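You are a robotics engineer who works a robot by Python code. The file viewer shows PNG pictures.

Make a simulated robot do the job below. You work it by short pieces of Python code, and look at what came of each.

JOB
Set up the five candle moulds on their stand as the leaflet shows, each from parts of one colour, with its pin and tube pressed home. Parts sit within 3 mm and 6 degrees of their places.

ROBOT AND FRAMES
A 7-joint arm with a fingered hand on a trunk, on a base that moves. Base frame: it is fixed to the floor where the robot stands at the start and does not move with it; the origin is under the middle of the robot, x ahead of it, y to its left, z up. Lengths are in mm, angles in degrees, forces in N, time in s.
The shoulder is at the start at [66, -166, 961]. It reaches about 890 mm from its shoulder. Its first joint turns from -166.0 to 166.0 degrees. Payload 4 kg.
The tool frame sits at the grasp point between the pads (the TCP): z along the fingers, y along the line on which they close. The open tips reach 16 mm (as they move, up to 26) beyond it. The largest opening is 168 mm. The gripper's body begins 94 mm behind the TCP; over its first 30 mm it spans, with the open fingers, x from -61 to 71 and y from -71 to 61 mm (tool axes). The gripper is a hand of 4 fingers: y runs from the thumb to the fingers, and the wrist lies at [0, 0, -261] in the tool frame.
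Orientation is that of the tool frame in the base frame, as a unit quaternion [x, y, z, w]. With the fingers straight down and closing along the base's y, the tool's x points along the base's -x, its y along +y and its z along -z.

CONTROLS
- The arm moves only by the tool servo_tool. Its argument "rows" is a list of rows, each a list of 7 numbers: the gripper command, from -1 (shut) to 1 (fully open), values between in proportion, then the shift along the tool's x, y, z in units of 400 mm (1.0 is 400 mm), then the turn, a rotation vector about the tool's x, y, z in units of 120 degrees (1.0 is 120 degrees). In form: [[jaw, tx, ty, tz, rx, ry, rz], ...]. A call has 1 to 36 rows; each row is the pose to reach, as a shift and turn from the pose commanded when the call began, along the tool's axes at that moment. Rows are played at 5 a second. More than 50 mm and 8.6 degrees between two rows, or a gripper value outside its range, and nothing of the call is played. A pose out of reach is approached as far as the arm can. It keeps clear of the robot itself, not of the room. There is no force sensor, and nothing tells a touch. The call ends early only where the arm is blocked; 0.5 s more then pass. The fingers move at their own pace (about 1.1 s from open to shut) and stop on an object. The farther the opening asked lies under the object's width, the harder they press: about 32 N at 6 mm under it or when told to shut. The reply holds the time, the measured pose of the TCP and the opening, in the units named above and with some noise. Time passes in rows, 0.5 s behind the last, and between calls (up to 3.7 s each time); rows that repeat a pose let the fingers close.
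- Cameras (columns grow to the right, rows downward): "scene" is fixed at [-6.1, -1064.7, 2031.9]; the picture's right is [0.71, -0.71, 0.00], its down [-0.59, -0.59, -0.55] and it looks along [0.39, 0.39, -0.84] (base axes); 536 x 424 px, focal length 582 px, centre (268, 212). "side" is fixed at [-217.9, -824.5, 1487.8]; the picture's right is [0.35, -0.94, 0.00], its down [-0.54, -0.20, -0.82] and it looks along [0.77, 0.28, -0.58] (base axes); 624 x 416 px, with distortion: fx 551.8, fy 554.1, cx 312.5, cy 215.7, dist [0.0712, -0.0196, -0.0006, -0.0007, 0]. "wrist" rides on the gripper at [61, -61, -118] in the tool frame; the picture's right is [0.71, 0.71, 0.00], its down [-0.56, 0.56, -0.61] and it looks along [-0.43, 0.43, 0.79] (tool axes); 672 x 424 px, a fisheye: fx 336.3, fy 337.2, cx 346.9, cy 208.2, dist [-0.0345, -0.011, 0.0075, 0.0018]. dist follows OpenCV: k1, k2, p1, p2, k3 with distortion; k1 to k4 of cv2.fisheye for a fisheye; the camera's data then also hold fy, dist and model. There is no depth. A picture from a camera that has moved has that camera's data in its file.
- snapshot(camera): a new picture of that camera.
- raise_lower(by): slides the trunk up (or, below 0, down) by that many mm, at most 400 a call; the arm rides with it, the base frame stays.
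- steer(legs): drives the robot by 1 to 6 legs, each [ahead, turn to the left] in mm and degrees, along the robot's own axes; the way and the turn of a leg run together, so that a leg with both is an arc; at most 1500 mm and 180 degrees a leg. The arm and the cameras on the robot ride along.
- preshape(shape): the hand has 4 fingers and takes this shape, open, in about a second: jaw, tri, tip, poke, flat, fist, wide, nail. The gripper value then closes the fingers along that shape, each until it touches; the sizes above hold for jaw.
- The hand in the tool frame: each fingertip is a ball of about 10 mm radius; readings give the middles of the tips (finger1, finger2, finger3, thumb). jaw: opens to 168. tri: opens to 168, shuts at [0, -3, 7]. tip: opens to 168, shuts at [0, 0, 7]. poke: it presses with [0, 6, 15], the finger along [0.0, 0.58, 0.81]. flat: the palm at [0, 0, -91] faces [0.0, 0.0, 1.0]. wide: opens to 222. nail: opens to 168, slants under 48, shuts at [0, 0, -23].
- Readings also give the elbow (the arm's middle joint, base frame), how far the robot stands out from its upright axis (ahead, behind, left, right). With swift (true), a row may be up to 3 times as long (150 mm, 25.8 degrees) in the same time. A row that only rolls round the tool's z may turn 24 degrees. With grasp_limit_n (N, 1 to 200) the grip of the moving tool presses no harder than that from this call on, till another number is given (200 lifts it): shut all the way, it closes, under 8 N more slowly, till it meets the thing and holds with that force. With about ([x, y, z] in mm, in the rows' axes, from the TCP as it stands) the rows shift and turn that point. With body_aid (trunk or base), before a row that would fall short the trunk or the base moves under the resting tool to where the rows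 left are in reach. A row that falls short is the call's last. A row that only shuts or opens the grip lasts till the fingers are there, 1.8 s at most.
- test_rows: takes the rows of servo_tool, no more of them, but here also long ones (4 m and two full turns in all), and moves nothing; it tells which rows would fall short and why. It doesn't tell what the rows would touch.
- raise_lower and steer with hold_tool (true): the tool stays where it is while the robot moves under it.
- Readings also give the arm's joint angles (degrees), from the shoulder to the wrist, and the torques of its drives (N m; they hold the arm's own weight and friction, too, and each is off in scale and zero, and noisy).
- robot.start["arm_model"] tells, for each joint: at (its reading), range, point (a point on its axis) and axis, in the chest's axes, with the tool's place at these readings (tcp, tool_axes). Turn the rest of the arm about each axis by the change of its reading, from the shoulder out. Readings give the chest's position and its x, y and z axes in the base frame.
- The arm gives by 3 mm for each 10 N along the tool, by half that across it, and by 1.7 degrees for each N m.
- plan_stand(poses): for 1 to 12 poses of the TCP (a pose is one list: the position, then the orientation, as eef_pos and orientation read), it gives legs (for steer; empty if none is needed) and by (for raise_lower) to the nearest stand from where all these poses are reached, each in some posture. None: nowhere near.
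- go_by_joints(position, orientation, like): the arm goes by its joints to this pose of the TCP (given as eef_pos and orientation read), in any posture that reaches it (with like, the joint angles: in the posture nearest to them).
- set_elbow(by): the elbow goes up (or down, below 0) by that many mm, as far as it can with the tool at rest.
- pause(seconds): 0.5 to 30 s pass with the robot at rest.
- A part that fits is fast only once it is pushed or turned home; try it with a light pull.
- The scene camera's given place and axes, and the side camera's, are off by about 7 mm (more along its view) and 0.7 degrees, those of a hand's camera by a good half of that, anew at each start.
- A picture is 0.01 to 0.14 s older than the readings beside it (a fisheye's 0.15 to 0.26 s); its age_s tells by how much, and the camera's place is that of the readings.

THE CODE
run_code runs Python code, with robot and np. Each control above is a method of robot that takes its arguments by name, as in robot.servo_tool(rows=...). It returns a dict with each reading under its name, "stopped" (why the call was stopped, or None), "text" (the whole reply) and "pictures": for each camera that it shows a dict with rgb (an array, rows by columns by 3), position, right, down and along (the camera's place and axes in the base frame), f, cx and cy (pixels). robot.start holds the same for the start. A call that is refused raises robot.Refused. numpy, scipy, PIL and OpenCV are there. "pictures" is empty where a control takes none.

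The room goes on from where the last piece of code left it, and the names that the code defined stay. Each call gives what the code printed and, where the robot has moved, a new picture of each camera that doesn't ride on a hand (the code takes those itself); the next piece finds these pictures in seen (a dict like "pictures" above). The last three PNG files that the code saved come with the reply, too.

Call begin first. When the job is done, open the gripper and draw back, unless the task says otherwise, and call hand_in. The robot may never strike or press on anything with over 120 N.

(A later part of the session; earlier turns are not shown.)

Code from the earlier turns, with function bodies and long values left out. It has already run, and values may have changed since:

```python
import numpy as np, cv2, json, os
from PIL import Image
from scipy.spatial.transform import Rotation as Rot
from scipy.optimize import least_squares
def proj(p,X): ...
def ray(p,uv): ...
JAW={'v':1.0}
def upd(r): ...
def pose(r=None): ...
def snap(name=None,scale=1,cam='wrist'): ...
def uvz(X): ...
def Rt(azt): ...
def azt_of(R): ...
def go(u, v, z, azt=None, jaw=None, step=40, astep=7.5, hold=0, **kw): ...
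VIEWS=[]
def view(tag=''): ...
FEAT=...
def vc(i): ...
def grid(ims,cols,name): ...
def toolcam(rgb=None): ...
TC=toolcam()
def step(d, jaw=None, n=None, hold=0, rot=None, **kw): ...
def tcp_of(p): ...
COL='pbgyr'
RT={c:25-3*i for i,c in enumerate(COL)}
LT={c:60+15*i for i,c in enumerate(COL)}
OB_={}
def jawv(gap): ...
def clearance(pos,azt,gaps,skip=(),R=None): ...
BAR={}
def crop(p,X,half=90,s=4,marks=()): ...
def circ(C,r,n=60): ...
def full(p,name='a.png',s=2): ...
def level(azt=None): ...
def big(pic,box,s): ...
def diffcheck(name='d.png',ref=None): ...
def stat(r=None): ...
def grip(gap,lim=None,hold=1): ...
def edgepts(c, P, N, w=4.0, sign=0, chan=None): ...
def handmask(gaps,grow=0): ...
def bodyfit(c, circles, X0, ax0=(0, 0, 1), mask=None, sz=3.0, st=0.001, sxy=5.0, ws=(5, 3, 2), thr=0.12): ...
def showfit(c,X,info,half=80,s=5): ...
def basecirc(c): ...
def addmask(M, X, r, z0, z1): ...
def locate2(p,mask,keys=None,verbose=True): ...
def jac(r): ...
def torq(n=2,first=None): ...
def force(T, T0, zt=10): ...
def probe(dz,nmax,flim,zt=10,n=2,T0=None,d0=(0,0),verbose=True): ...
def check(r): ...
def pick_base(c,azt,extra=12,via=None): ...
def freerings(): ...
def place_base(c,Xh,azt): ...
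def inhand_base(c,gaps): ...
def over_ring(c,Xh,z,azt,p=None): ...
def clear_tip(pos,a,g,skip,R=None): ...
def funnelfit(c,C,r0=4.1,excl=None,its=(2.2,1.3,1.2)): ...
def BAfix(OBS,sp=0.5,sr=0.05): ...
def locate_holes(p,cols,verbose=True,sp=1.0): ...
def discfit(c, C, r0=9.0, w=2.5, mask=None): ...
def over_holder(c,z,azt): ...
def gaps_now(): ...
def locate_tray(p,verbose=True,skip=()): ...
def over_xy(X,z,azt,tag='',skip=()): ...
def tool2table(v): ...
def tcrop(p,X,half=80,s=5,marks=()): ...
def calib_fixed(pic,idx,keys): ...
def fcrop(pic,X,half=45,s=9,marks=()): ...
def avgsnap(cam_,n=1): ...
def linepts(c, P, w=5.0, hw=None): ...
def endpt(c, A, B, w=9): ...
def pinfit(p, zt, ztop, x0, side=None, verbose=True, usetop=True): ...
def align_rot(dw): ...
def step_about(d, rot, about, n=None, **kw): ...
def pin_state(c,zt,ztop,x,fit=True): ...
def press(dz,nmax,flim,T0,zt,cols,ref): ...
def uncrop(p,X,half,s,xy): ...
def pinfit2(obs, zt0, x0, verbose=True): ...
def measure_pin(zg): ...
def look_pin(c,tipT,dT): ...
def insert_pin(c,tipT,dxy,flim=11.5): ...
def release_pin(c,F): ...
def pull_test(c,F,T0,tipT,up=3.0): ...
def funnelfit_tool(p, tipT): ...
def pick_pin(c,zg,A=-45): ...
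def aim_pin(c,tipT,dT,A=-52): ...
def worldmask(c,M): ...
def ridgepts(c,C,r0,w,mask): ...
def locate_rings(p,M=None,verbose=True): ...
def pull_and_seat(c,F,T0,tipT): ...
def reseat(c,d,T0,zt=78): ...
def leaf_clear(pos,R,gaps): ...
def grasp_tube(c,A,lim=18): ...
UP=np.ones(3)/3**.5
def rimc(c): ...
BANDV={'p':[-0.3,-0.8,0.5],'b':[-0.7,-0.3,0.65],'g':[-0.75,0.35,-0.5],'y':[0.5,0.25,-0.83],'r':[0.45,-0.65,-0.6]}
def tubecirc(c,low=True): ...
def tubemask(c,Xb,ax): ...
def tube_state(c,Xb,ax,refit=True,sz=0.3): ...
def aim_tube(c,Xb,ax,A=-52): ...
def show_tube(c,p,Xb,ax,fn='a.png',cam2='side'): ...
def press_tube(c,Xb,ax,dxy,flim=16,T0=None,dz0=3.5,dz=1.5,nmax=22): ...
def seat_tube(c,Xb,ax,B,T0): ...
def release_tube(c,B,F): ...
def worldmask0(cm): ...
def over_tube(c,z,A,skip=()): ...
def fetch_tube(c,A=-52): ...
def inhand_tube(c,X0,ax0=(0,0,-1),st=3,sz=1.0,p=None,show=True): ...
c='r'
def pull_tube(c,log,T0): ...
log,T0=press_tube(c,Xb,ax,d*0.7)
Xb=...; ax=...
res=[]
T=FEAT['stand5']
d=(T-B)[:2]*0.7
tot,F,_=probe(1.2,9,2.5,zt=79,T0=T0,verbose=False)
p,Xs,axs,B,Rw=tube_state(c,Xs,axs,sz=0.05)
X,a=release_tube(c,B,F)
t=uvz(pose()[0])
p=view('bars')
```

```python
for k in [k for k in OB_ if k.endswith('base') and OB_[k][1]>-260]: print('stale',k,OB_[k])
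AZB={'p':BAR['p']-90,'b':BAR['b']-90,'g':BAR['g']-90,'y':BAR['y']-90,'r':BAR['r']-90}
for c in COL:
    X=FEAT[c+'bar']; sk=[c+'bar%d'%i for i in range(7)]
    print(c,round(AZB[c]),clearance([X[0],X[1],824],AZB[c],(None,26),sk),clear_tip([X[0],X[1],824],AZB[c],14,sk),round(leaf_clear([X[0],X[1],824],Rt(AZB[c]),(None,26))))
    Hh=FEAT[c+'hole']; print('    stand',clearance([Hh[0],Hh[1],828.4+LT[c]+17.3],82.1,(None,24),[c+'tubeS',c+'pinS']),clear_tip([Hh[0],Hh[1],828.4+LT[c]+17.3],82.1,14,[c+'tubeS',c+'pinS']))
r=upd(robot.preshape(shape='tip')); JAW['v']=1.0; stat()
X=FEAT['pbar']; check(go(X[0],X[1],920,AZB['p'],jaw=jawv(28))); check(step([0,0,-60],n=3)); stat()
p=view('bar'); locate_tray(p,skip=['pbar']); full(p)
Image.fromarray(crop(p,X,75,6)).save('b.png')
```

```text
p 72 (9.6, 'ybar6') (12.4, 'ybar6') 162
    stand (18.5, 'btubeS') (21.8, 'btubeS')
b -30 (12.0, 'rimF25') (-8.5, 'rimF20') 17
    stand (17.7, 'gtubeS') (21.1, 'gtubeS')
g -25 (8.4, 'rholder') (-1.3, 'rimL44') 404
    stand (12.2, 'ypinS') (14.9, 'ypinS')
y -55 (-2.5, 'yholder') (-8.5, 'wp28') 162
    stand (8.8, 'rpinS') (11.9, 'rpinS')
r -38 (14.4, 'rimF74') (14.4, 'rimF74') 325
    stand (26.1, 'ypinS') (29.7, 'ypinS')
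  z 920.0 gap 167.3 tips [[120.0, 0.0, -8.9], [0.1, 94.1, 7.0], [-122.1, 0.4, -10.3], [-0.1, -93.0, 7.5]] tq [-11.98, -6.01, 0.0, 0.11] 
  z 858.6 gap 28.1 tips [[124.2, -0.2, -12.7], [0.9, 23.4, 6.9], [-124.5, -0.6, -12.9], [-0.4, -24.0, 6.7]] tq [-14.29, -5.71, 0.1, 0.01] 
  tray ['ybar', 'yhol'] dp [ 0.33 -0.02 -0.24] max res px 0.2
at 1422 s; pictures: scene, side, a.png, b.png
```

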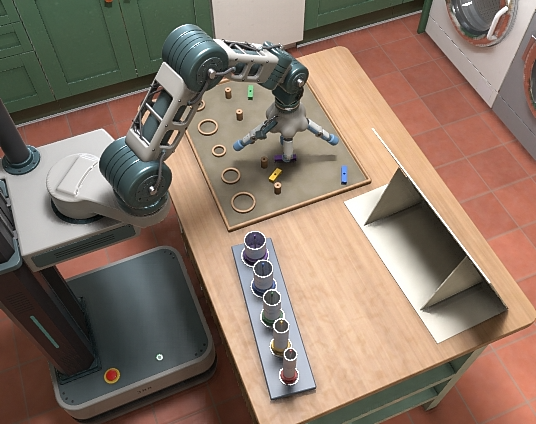

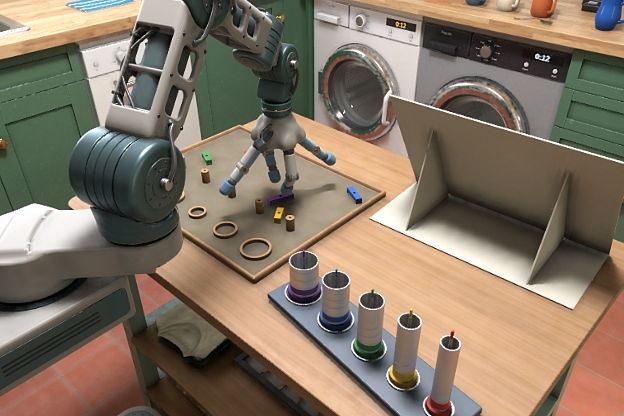

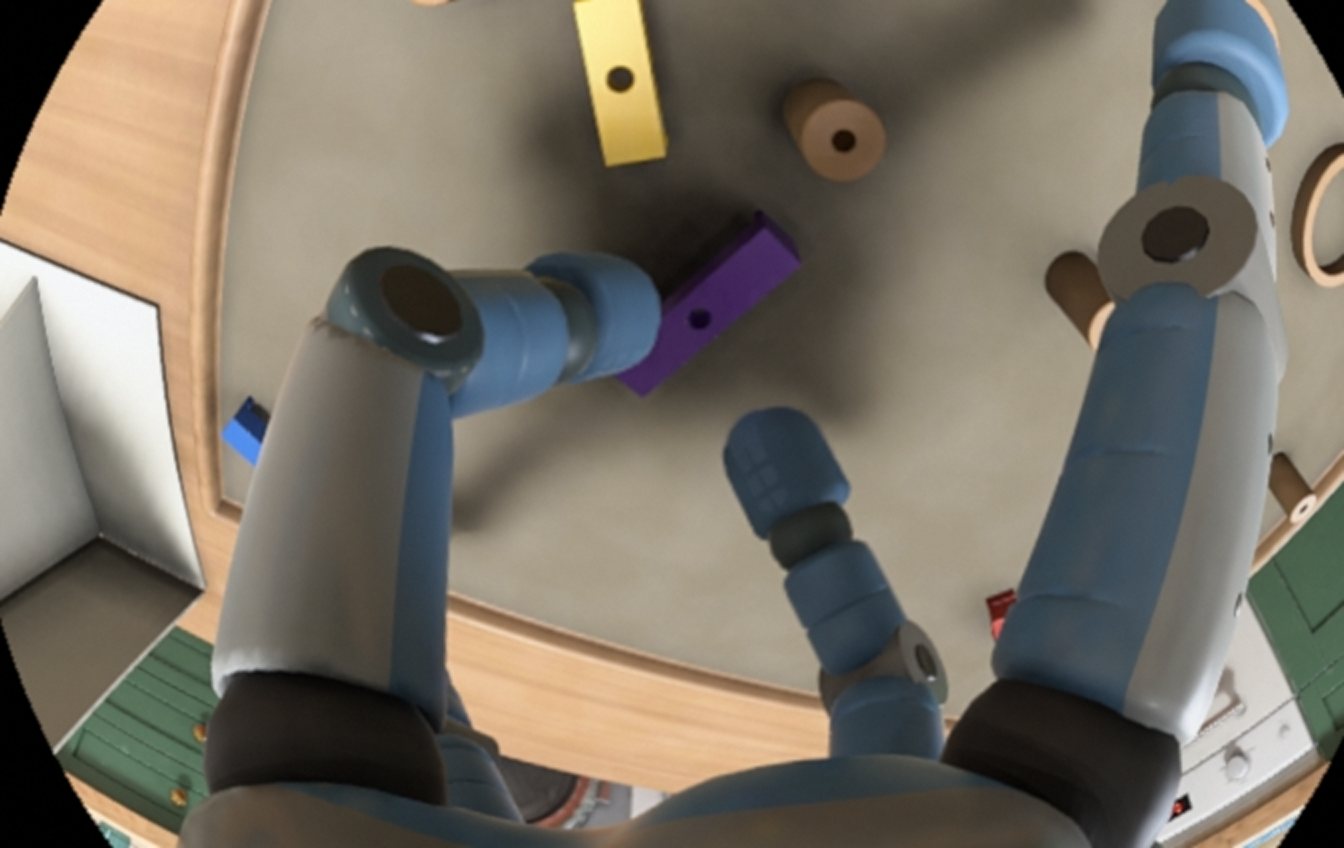

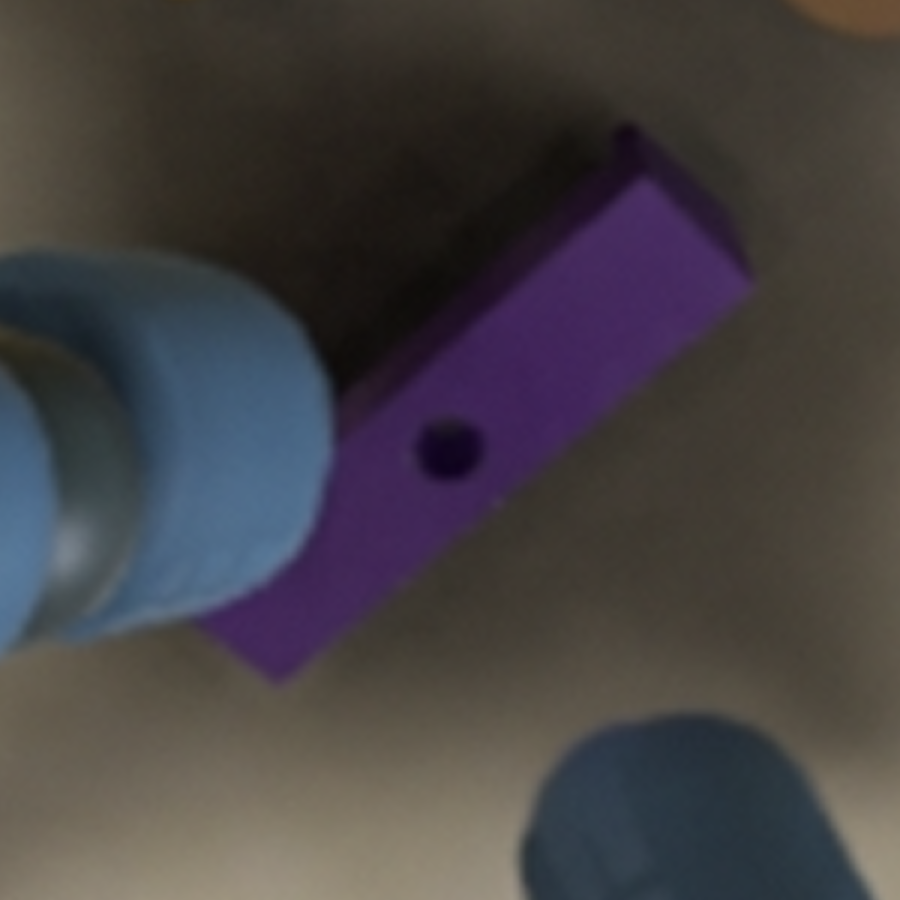

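```python
LB={c:2*RT[c]+8 for c in COL}; WB=14.0; RH=2.75
def baraxes(yaw,down=False):
    a=np.radians(yaw); e1=np.array([np.cos(a),np.sin(a),0]); n=np.array([0,0,-1. if down else 1.]); return np.stack([e1,np.cross(n,e1),n],1)
def barfit(cm,c,X0,A0,mask=None,sz=0.05,st=1e-3,ws=(5,3,2),free=False,thr=0.10):
    X0=np.array(X0,float)
    def model(x):
        A=A0@Rot.from_rotvec(np.radians(x[3:6])).as_matrix(); L=LB[c]+x[6]; Wd=WB+x[7]; rh=RH+x[8]; P=[];N=[];I=[]
        s=np.linspace(-0.46,0.46,26); w=np.linspace(-0.36,0.36,8); th=np.linspace(0,2*np.pi,28,endpoint=False)
        for k,sg in enumerate((1,-1)):
            P+=[[t*L,sg*Wd/2,0] for t in s]; N+=[[0,sg,0]]*len(s); I+=[k]*len(s)
            P+=[[sg*L/2,t*Wd,0] for t in w]; N+=[[sg,0,0]]*len(w); I+=[2+k]*len(w)
        P+=[[rh*np.cos(t),rh*np.sin(t),0] for t in th]; N+=[[np.cos(t),np.sin(t),0] for t in th]; I+=[4]*len(th)
        return X0+x[:3]+np.array(P)@A.T,np.array(N,float)@A.T,np.array(I),A
    x=np.zeros(9); sd=np.array([3,3,sz,st,st,6,*([1,1,1] if free else [0.15,0.1,0.1])])
    b=np.array(BANDV[c]); b/=np.linalg.norm(b)
    for w in ws:
        P,N,I,A=model(x); E=np.zeros((len(P),2)); n=E.copy(); g=np.zeros(len(P))
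        for k in range(5):
            m=I==k; near=N[m][0]@(cm['position']-P[m].mean(0))>0
            E[m],n[m],g[m]=edgepts(cm,P[m],N[m],min(w,3) if k==4 else w,chan=UP if k==4 else (-UP if near else None))
        ok=g>thr
        if mask is not None:
            q=np.clip(np.round(proj(cm,P)).astype(int),0,[671,423]); ok&=mask[q[:,1],q[:,0]]>np.linalg.norm(P-cm['position'],axis=1)+3
        f=lambda x:np.concatenate([((proj(cm,model(x)[0])-E)*n).sum(1)[ok]/0.35,x/sd])
        def loss(z):
            k=ok.sum(); r=np.stack([z,np.ones_like(z),np.zeros_like(z)]); s2=2.0 if w<4 else 16.
            r[0,:k]=s2*np.log1p(z[:k]/s2); r[1,:k]=1/(1+z[:k]/s2); r[2,:k]=-r[1,:k]**2/s2; r[:,k:]*=9; return r
        x=least_squares(f,x,loss=loss).x
    P,N,I,A=model(x); e=((proj(cm,P)-E)*n).sum(1)
    info={'n':[(int((ok&(I==i)&(abs(e)<0.7)).sum()),int((ok&(I==i)).sum()),round(float(np.median(e[ok&(I==i)])),2) if (ok&(I==i)).any() else None) for i in range(5)],'P':P,'ok':ok,'dim':x[6:]+[LB[c],WB,RH]}
    return X0+x[:3],A,info
def yaw_of(A): return np.degrees(np.arctan2(A[1,0],A[0,0]))
cm=vc(p); Xf,Af,info=barfit(cm,'p',FEAT['pbar'],baraxes(BAR['p']),handmask(gaps_now(),1),free=True); print(Xf,yaw_of(Af),info['n'],info['dim'])
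L,Wd,_=info['dim']; ex=[]
for sx in (1,-1):
    for sy in (1,-1): ex+=[Xf+Af@[sx*L/2,sy*Wd/2,-h] for h in (4,8,11,14)]
ex+=[Xf+Af@[t*L,sy*Wd/2,-8] for t in np.linspace(-0.4,0.4,9) for sy in (1,-1)]
ex=np.array(ex); i2={'P':ex,'ok':np.zeros(len(ex),bool)}
q=dict(cm); q['rgb']=(255*(cm['rgb']/255.)**0.7).astype(np.uint8)
Image.fromarray(showfit(q,Xf,[info,i2],65,9)).save('b.png')
```

```text
[825.07 -89.85 819.4 ] 161.77254548101752 [(14, 14, -0.09), (23, 26, 0.02), (8, 8, -0.13), (3, 3, 0.13), (28, 28, 0.03)] [58.16 13.99  2.79]
at 1422 s; pictures: b.png
```

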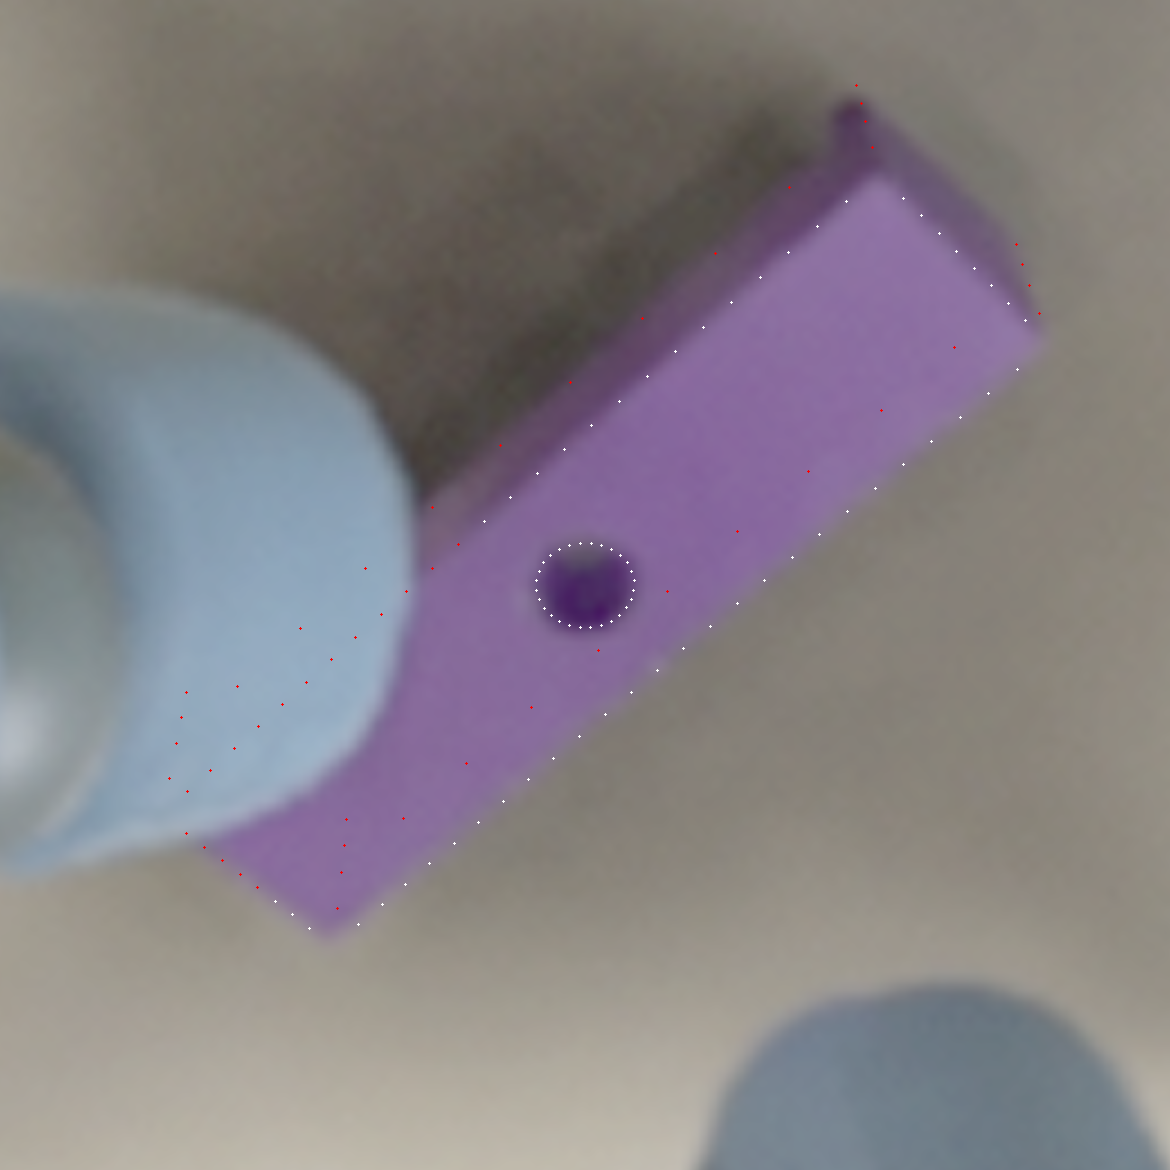

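```python
def over_bar(c,z,A,R=None,off=0):
    k=c+'bar'; p=view('bar'); locate_tray(p,skip=[k]); cm=vc(p)
    X,Af,info=barfit(cm,c,FEAT[k],baraxes(BAR[c]),handmask(gaps_now(),1),ws=(6,4,3,2)); t,Rw=tcp_of(p)
    good=info['n'][4][0]>16
    if good: FEAT[k][:2]=X[:2]; BAR[c]=yaw_of(Af)%360
    a=BAR[c]+90+180*round((A-BAR[c]-90)/180); rot=level(a); d=np.array([*(X+Af[:,0]*off)[:2],z])-t
    print(' bar at',X,'yaw %.1f'%BAR[c],info['n'],'tcp',t,'need',d,'rot',rot)
    if not good: raise RuntimeError('bar not found')
    return p,X,d,rot,info
def inhand_bar(c,X0,A0,p=None,st=3,sz=0.4):
    p=p or view('barheld'); tc=toolcam(p['rgb']); X,A,info=barfit(tc,c,X0,A0,handmask(gaps_now(),0),sz=sz,st=st,ws=(6,4,3,2))
    print(' in hand',X,'yaw %.1f'%((yaw_of(A)+90)%180-90),'normal',np.degrees(A[:2,2]),info['n']); return X,A,info,tc
def brighten(cm,g=0.8):
    q=dict(cm); q['rgb']=(255*(cm['rgb']/255.)**g).astype(np.uint8); return q
c='p'; A=AZB[c]
for z in (838,826):
    p,X,d,rot,info=over_bar(c,z,A); assert np.hypot(*d[:2])<4; check(step(d,rot=rot,n=3))
p,X,d,rot,info=over_bar(c,826,A)
tot,F,T0=probe(0.8,6,1.4,d0=d[:2] if np.hypot(*d[:2])>0.6 else (0,0))
step([0,0,0.3*max(F[2],0)+0.3]); p,X,d,rot,info=over_bar(c,824,A); t,Rw=tcp_of(p); Xh0=Rw.T@(X-t); Ah0=Rw.T@baraxes(BAR[c]); print(Xh0)
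grip(19); grip(4,6,hold=2); print(force(torq(2),T0))
Xh,Ah,i1,tc1=inhand_bar(c,Xh0,Ah0)
check(step([0,0,6],n=2)); check(step([0,0,20],n=3)); stat()
Xh,Ah,i2,tc2=inhand_bar(c,Xh,Ah)
grid([showfit(brighten(tc1),Xh,i1,100,4),showfit(brighten(tc2),Xh,i2,100,4)],2,'b.png')
```

```text
tray ['ybar', 'yhol'] dp [ 0.39  0.01 -0.23] max res px 0.2
 bar at [825.15 -89.83 819.4 ] yaw 161.9 [(14, 14, -0.06), (24, 26, 0.01), (3, 8, -0.73), (3, 3, 0.15), (24, 28, 0.03)] tcp [824.86 -91.66 858.94] need [  0.3    1.84 -20.94] rot [-0.07  0.12  0.19]
  tray ['ybar', 'yhol'] dp [-0.03 -0.22 -0.65] max res px 0.2
 bar at [825.03 -89.94 819.4 ] yaw 161.3 [(13, 15, 0.03), (25, 26, 0.25), (7, 8, -0.2), (8, 8, 0.03), (17, 28, 0.13)] tcp [825.76 -89.55 837.71] need [ -0.73  -0.39 -11.71] rot [-0.11  0.13 -0.44]
  tray ['ybar', 'yhol'] dp [-0.71 -0.07 -1.08] max res px 0.2
 bar at [824.98 -89.77 819.4 ] yaw 161.8 [(25, 26, -0.02), (19, 26, 0.22), (7, 8, -0.42), (8, 8, 0.22), (26, 28, -0.13)] tcp [825.1  -90.39 825.67] need [-0.12  0.63  0.33] rot [ 0.17 -0.12  0.5 ]
  down 0.8 z 826.4 F [ 0.11 -0.03  0.09] gap 28.1 [-12.7, 6.9, -12.9, 6.7]
  down 1.6 z 825.3 F [-0.08 -0.15  0.32] gap 28.1 [-12.7, 6.9, -12.9, 6.7]
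  down 2.4 z 825.2 F [-0.05 -0.03  0.06] gap 28.1 [-12.7, 6.9, -12.9, 6.7]
  down 3.2 z 825.2 F [ 0.08 -0.01 -0.08] gap 28.1 [-12.7, 6.9, -12.9, 6.7]
  down 4.0 z 824.9 F [0.07 0.3  2.11] gap 28.1 [-12.7, 6.9, -12.9, 5.4]
  tray ['ybar', 'yhol'] dp [ 0.56  0.13 -1.2 ] max res px 0.3
 bar at [825.06 -89.86 819.4 ] yaw 161.7 [(26, 26, -0.04), (18, 26, 0.14), (8, 8, -0.49), (7, 8, 0.39), (27, 28, 0.04)] tcp [824.66 -89.05 822.94] need [ 0.4  -0.82  1.06] rot [ 0.2  -0.13  0.47]
[-0.65 -0.63  3.55]
  z 823.0 gap 19.2 tips [[123.1, 0.3, -12.4], [0.1, 16.5, 5.9], [-124.5, -0.6, -12.9], [0.2, -19.1, 6.7]] tq [-14.18, -5.25, 0.08, 0.08] 
  z 822.7 gap 12.6 tips [[115.3, -0.6, -5.0], [-0.5, 13.5, 6.2], [-115.7, -0.3, -6.4], [0.0, -14.5, 6.3]] tq [-14.32, -5.17, -0.01, 0.11] 
[ 0.15 -0.08  0.31]
 in hand [-0.73 -0.01  3.45] yaw 0.6 normal [0.41 0.92] [(11, 14, -0.08), (15, 16, 0.23), (8, 8, -0.24), (8, 8, 0.12), (13, 19, 0.35)]
  z 850.4 gap 12.6 tips [[96.7, 0.2, 5.0], [-0.5, 13.5, 6.2], [-98.1, 0.0, 5.0], [0.0, -14.5, 6.3]] tq [-13.44, -6.0, 0.06, 0.15] 
 in hand [-0.9  -0.05  3.41] yaw 0.7 normal [-0.33  0.89] [(9, 10, -0.14), (16, 16, 0.06), (1, 7, -1.41), (8, 8, 0.06), (14, 20, 0.08)]
at 1440 s; pictures: scene, side, b.png
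```

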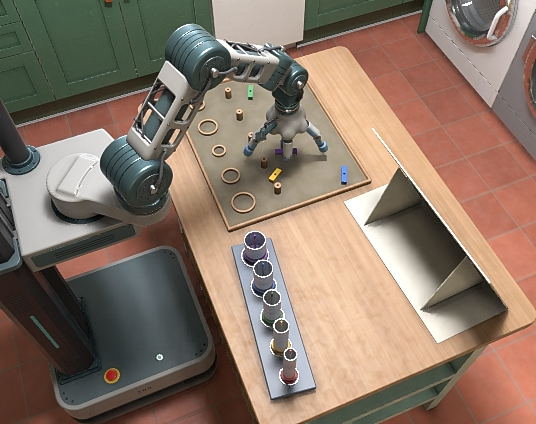

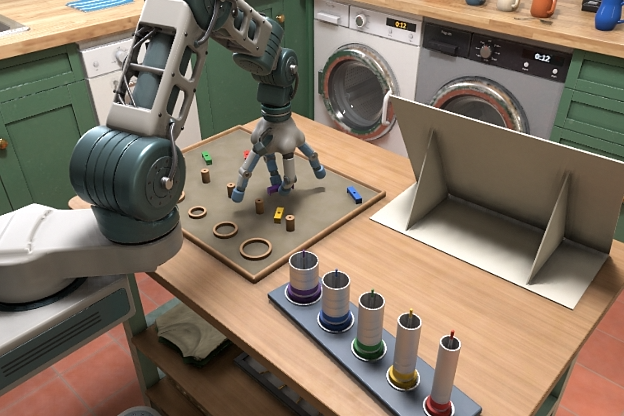

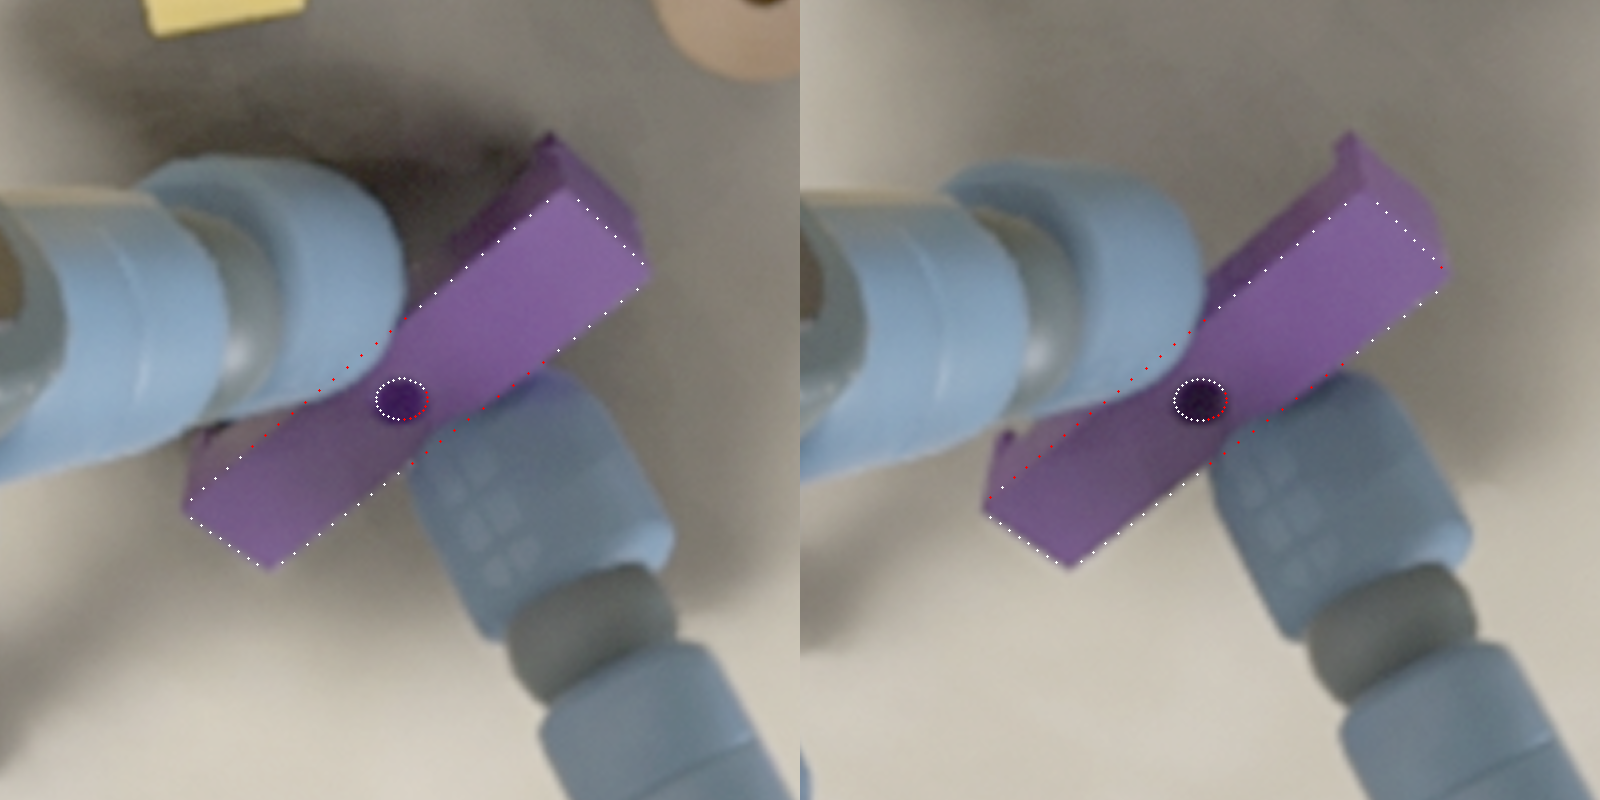

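```python
ROW=82.1
def barmask(c,X,A):
    M=handmask(gaps_now(),1); L=LB[c]/2+1.5; w=WB/2+1.5
    P=np.array([X+A@[sx*L,sy*w,h] for sx in(1,-1) for sy in(1,-1) for h in (1,-14)])
    cv2.fillConvexPoly(M,np.round(cv2.convexHull(proj(TC,P).astype(np.float32))).astype(np.int32),50.); return M
def rimfit(cm,c,M,sz=0.02):
    Hh=FEAT[c+'hole']; return bodyfit(cm,[(RT[c]-2.2,0,0,UP),(RT[c]+0.15,0,0,-UP)],[Hh[0],Hh[1],828.5+LT[c]],(0,0,1),M,sz=sz,st=1e-3,ws=(6,4,3,2))
def bar_state(c,Xh,Ah,st=2,sz=0.15):
    p=view('bar@'+c); Xh,Ah,ib,tc=inhand_bar(c,Xh,Ah,p,st,sz); M=barmask(c,Xh,Ah); locate_rings(p,M); cm=vc(p); t,Rw=tcp_of(p)
    Xr,_,ir=rimfit(cm,c,M); Hb=t+Rw@(Xh-8*Ah[:,2]); Aw=Rw@Ah; yaw=(yaw_of(Aw)-(ROW-90)+90)%180-90
    print(' rim-hole',(Xr-FEAT[c+'hole'])[:2],ir['n'],'| underside - rim',(Hb-Xr),'yaw err %.1f'%yaw,'tilt',np.degrees(Aw[:2,2]))
    return dict(p=p,Xh=Xh,Ah=Ah,Xr=Xr,Hb=Hb,Aw=Aw,yaw=yaw,ir=ir,ib=ib,t=t,Rw=Rw)
def show_bar(c,S,fn='b.png',half=95,s=5):
    cm=vc(S['p']); Xr=S['Xr']; ib={'P':S['t']+S['ib']['P']@S['Rw'].T,'ok':S['ib']['ok']}; top=np.array([Xr[0],Xr[1],850.5+LT[c]])
    ip={'P':np.vstack([circ(top,2,12),[top-[0,0,h] for h in range(4,24,4)]]),'ok':np.zeros(17,bool)}
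    a=showfit(cm,top,[S['ir'],ib,ip],half,s); s1=snap(cam='side')
    b=fcrop(s1,top,int(half*s/14),14,[(circ(Xr,RT[c]-1,30),(255,0,0)),(ib['P'][::2],(255,255,0)),(ip['P'][-5:],(0,255,0))]); grid([a,b],2,fn)
Hh=FEAT['phole']; t=uvz(pose()[0]); check(step([0,0,990-t[2]],n=5)); check(go(Hh[0],Hh[1],990,ROW)); check(step([0,0,-44],n=3))
S=bar_state('p',Xh,Ah); show_bar('p',S)
```

```text
in hand [-1.55 -0.06  3.43] yaw -0.0 normal [-1.49  1.98] [(9, 10, 0.16), (10, 16, 0.27), (4, 5, 0.28), (8, 8, 0.12), (17, 20, 0.0)]
  locate {'1': 40, '2': 21, '3': 0, '4': 0, '5': 0} mad 0.13 dp [ 0.46 -0.27 -0.12]
 rim-hole [0.51 0.94] [(43, 43, -0.09), (29, 40, 0.39)] | underside - rim [ 3.16 -4.29 46.21] yaw err 0.4 tilt [1.57 1.92]
at 1445 s; pictures: scene, side, b.png
```

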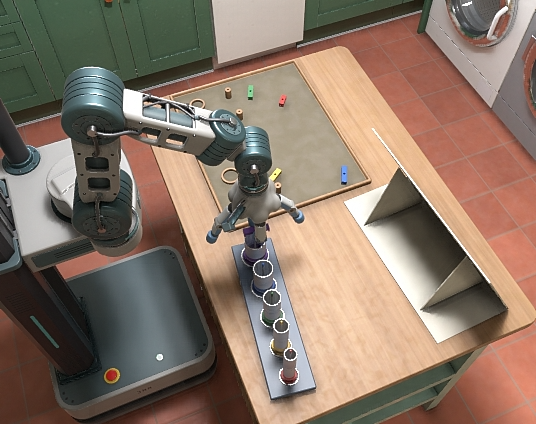

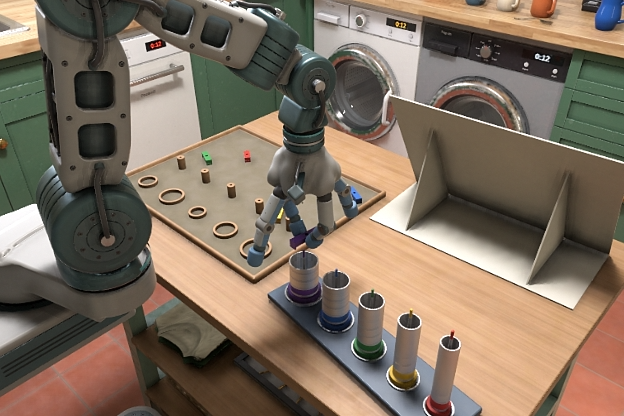

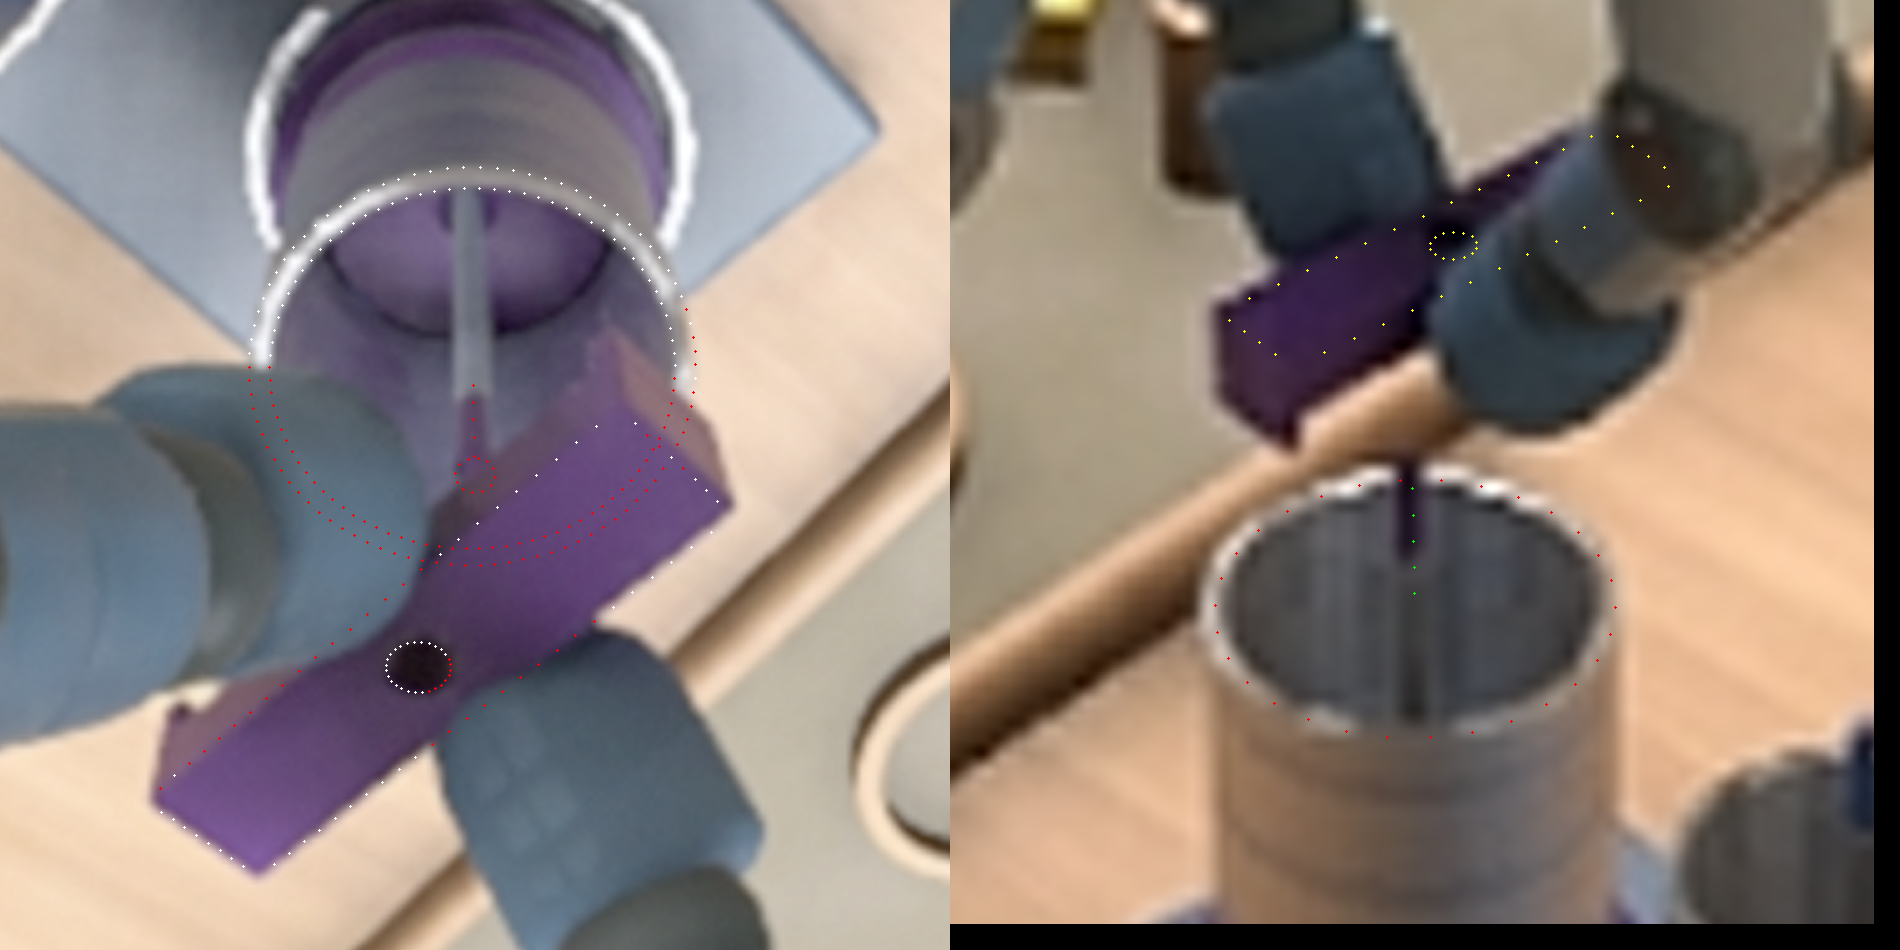

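```python
def holecen(p,X):
    tc=toolcam(p['rgb']); uv=proj(tc,X)[0]; g=p['rgb'].astype(float).sum(2); yy,xx=np.mgrid[:424,:672]
    for _ in range(5):
        rr=np.hypot((xx-uv[0])/1.2,yy-uv[1]); ring=np.median(g[(rr>7)&(rr<8.5)]); lo=np.median(g[rr<3]); w=np.clip((ring*0.85+lo*0.15-g)/(0.7*(ring-lo)),0,1)*(rr<7.5); uv=np.array([(w*xx).sum(),(w*yy).sum()])/w.sum()
    return uv
for v in VIEWS[-3:]:
    uv=holecen(v,Xh); d=ray(TC,uv); d=np.ravel(d); Y=TC['position']+d*(3.45-TC['position'][2])/d[2]; print(v['tag'],uv,Y)
def correct_bar(c,S,dz,tiltgain=0.0):
    d=S['Xr']-S['Hb']; rot=level(azt_of(pose()[1])); rot[2]=-S['yaw']; rot[:2]+=tiltgain*align_rot(-S['Aw'][:,2])[:2]
    check(step_about([d[0],d[1],d[2]+22+dz],rot,S['Xh']-8*S['Ah'][:,2],n=3))
correct_bar('p',S,8)
S=bar_state('p',Xh,Ah,st=0.7); show_bar('p',S)
cm=vc(S['p']); M=barmask('p',S['Xh'],S['Ah']); print(bodyfit(cm,[(RT['p']-2.2,0,0,UP)],S['Xr'],(0,0,1),M,sz=10,st=1e-3)[0]-S['Xr'])
```

```text
barheld [344.36 200.9 ] [-1.36  0.32  3.45]
barheld [344.38 200.74] [-1.29  0.27  3.45]
bar@p [343.74 200.47] [-1.39 -0.02  3.45]
 in hand [-1.62 -0.68  3.44] yaw -0.2 normal [-0.8   1.02] [(2, 2, 0.01), (16, 16, 0.25), (2, 3, 0.31), (4, 8, 0.64), (24, 24, 0.03)]
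  locate {'1': 45, '2': 20, '3': 0, '4': 0, '5': 0} mad 0.09 dp [ 0.1  -0.09 -0.13]
 rim-hole [0.69 1.05] [(26, 28, -0.19), (27, 30, 0.19)] | underside - rim [ 0.29 -0.33 30.91] yaw err 0.1 tilt [1.23 0.91]
[ 0.71  0.26 -2.31]
at 1447 s; pictures: scene, side, b.png
```

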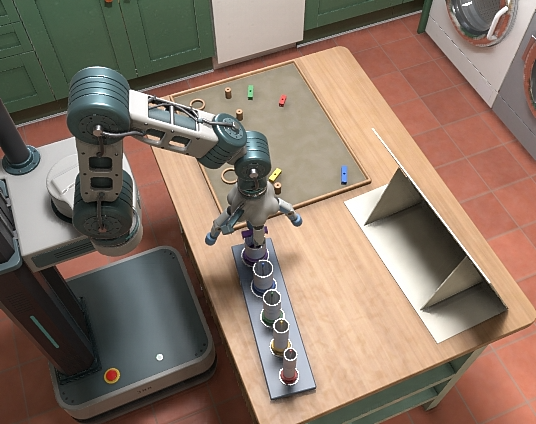

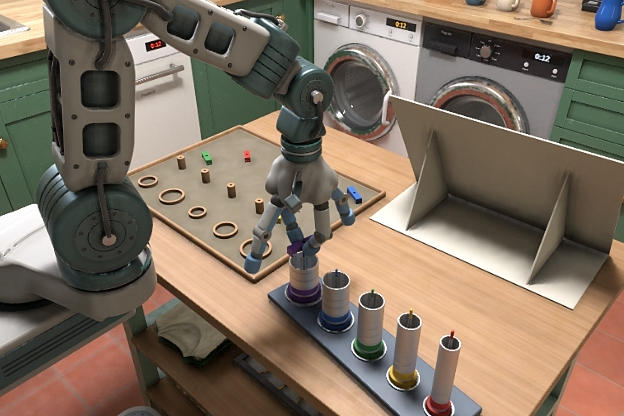

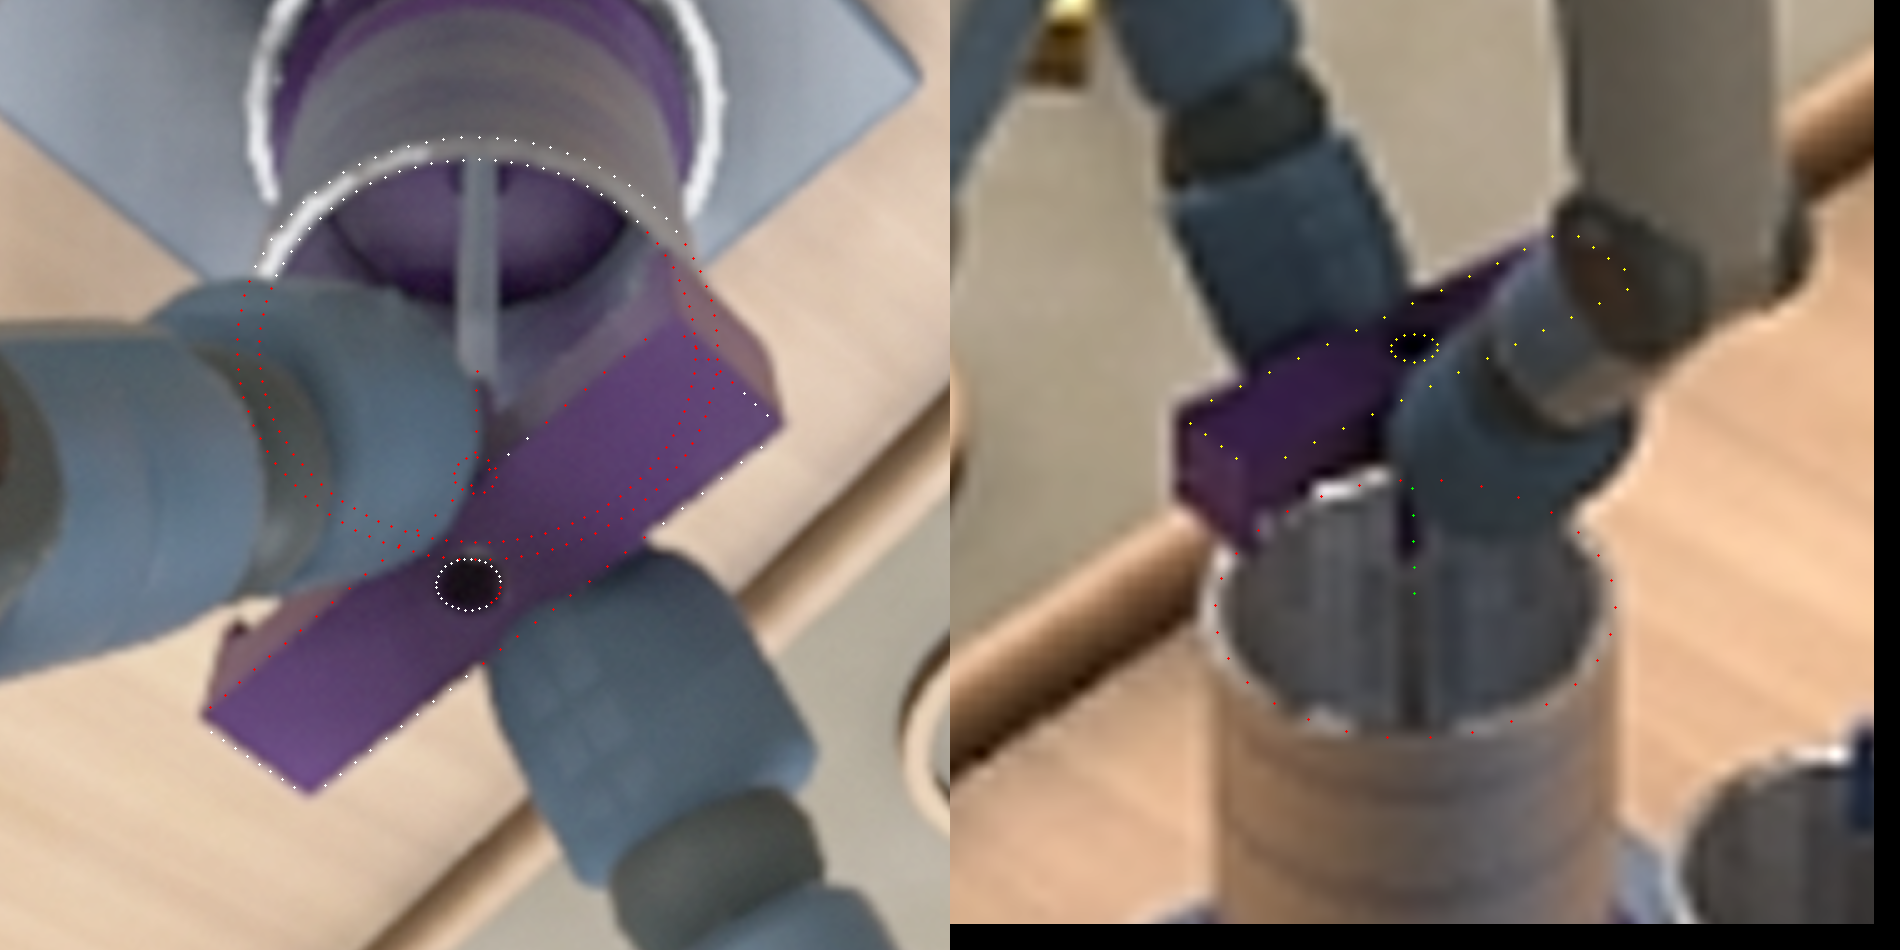

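```python
def bar_state(c,Xh,Ah,st=0.5,sz=0.1,verbose=True):
    p=view('bar@'+c); tc=toolcam(p['rgb']); Xh,Ah,ib=barfit(tc,c,Xh,Ah,handmask(gaps_now(),0),sz=sz,st=st,ws=(5,3,2))
    M=barmask(c,Xh,Ah); locate_rings(p,M,False); cm=vc(p); t,Rw=tcp_of(p)
    Xr,_,ir=rimfit(cm,c,M); Hb=t+Rw@(Xh-8*Ah[:,2]); Aw=Rw@Ah; yaw=(yaw_of(Aw)-(ROW-90)+90)%180-90
    if verbose: print(' hand',Xh,'h',ib['n'][4][0],'rim-hole',(Xr-FEAT[c+'hole'])[:2],[x[0] for x in ir['n']],'| under-rim',(Hb-Xr),'yaw %.1f'%yaw,'tilt',np.degrees(Aw[:2,2]))
    return dict(p=p,Xh=Xh,Ah=Ah,Xr=Xr,Hb=Hb,Aw=Aw,yaw=yaw,ir=ir,ib=ib,t=t,Rw=Rw)
def lower_bar(c,S,bias,zend,T0=None,flim=1.6,dz=1.5):
    Xh,Ah=S['Xh'],S['Ah']; T0=torq(4) if T0 is None else T0; F=np.zeros(3); A0=Ah
    for i in range(30):
        e=S['Hb']-S['Xr']; d=-(e[:2]-bias)
        d=d*0.8 if np.linalg.norm(d)>0.35 and e[2]>21 else d*0
        dd=min(dz if e[2]<26 else 3,e[2]-zend) if (e[2]>25 or e[2]<22 or np.linalg.norm(d)<0.45) else 0.4
        r=step([d[0],d[1],-dd]); S=bar_state(c,S['Xh'],S['Ah']); F=force((np.array(r['joint torques'])+S['p']['r']['joint torques'])/2,T0,10); print('      F',F)
        if F[2]>flim or np.hypot(*F[:2])>1.5 or (S['Hb']-S['Xr'])[2]<zend+0.4: break
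    return S,T0,F
rad=np.array([np.cos(np.radians(ROW-45)),np.sin(np.radians(ROW-45))])
Ah=S['Ah']; S=bar_state('p',S['Xh'],Ah)
S,T0,F=lower_bar('p',S,-0.35*rad,15); show_bar('p',S)
```

```text
hand [-1.6  -0.66  3.45] h 24 rim-hole [0.75 1.07] [27, 28] | under-rim [ 0.33 -0.32 31.03] yaw 0.1 tilt [1.44 0.96]
 hand [-1.36  0.13  3.46] h 15 rim-hole [0.87 1.  ] [28, 20] | under-rim [-0.04  0.39 28.47] yaw -0.6 tilt [1.5  1.04]
      F [ 0.02 -0.09 -0.6 ]
 hand [-1.42  0.17  3.47] h 16 rim-hole [0.72 0.86] [25, 20] | under-rim [ 0.3   0.47 24.55] yaw -0.7 tilt [1.71 1.02]
      F [-0.1   0.17 -0.17]
 hand [-1.48 -0.55  3.48] h 19 rim-hole [0.65 0.92] [23, 18] | under-rim [-1.14 -0.86 24.66] yaw 0.1 tilt [1.74 1.07]
      F [-0.03  0.12 -0.15]
 hand [-1.63 -0.03  3.49] h 13 rim-hole [0.72 0.92] [24, 16] | under-rim [ 0.4   0.2  23.27] yaw 0.2 tilt [1.8  1.18]
      F [ 0.08  0.06 -0.2 ]
 hand [-1.63  0.02  3.5 ] h 16 rim-hole [0.71 0.86] [22, 19] | under-rim [-0.05  0.11 22.59] yaw 0.1 tilt [1.89 1.23]
      F [ 0.06  0.07 -0.21]
 hand [-1.55  0.1   3.5 ] h 18 rim-hole [0.75 0.78] [23, 17] | under-rim [-0.2   0.05 21.34] yaw -0.3 tilt [1.95 1.26]
      F [-0.05  0.05  0.29]
 hand [-1.62  0.01  3.51] h 17 rim-hole [0.44 0.86] [18, 14] | under-rim [ 0.21 -0.2  19.85] yaw 0.2 tilt [2.   1.29]
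      F [0.01 0.16 0.34]
 hand [-1.55  0.01  3.52] h 18 rim-hole [0.52 0.8 ] [20, 14] | under-rim [ 0.   -0.37 18.91] yaw 0.0 tilt [1.97 1.38]
      F [-0.16  0.05  0.36]
 hand [-1.55  0.76  3.53] h 13 rim-hole [0.57 0.84] [18, 11] | under-rim [ 0.13  0.5  16.33] yaw -0.5 tilt [1.96 1.41]
      F [-0.04  0.08  0.05]
 hand [-1.59  0.76  3.53] h 17 rim-hole [0.41 0.86] [18, 10] | under-rim [-0.54  0.75 15.22] yaw -0.4 tilt [1.76 1.42]
      F [0.14 0.22 0.11]
at 1460 s; pictures: scene, side, b.png
```

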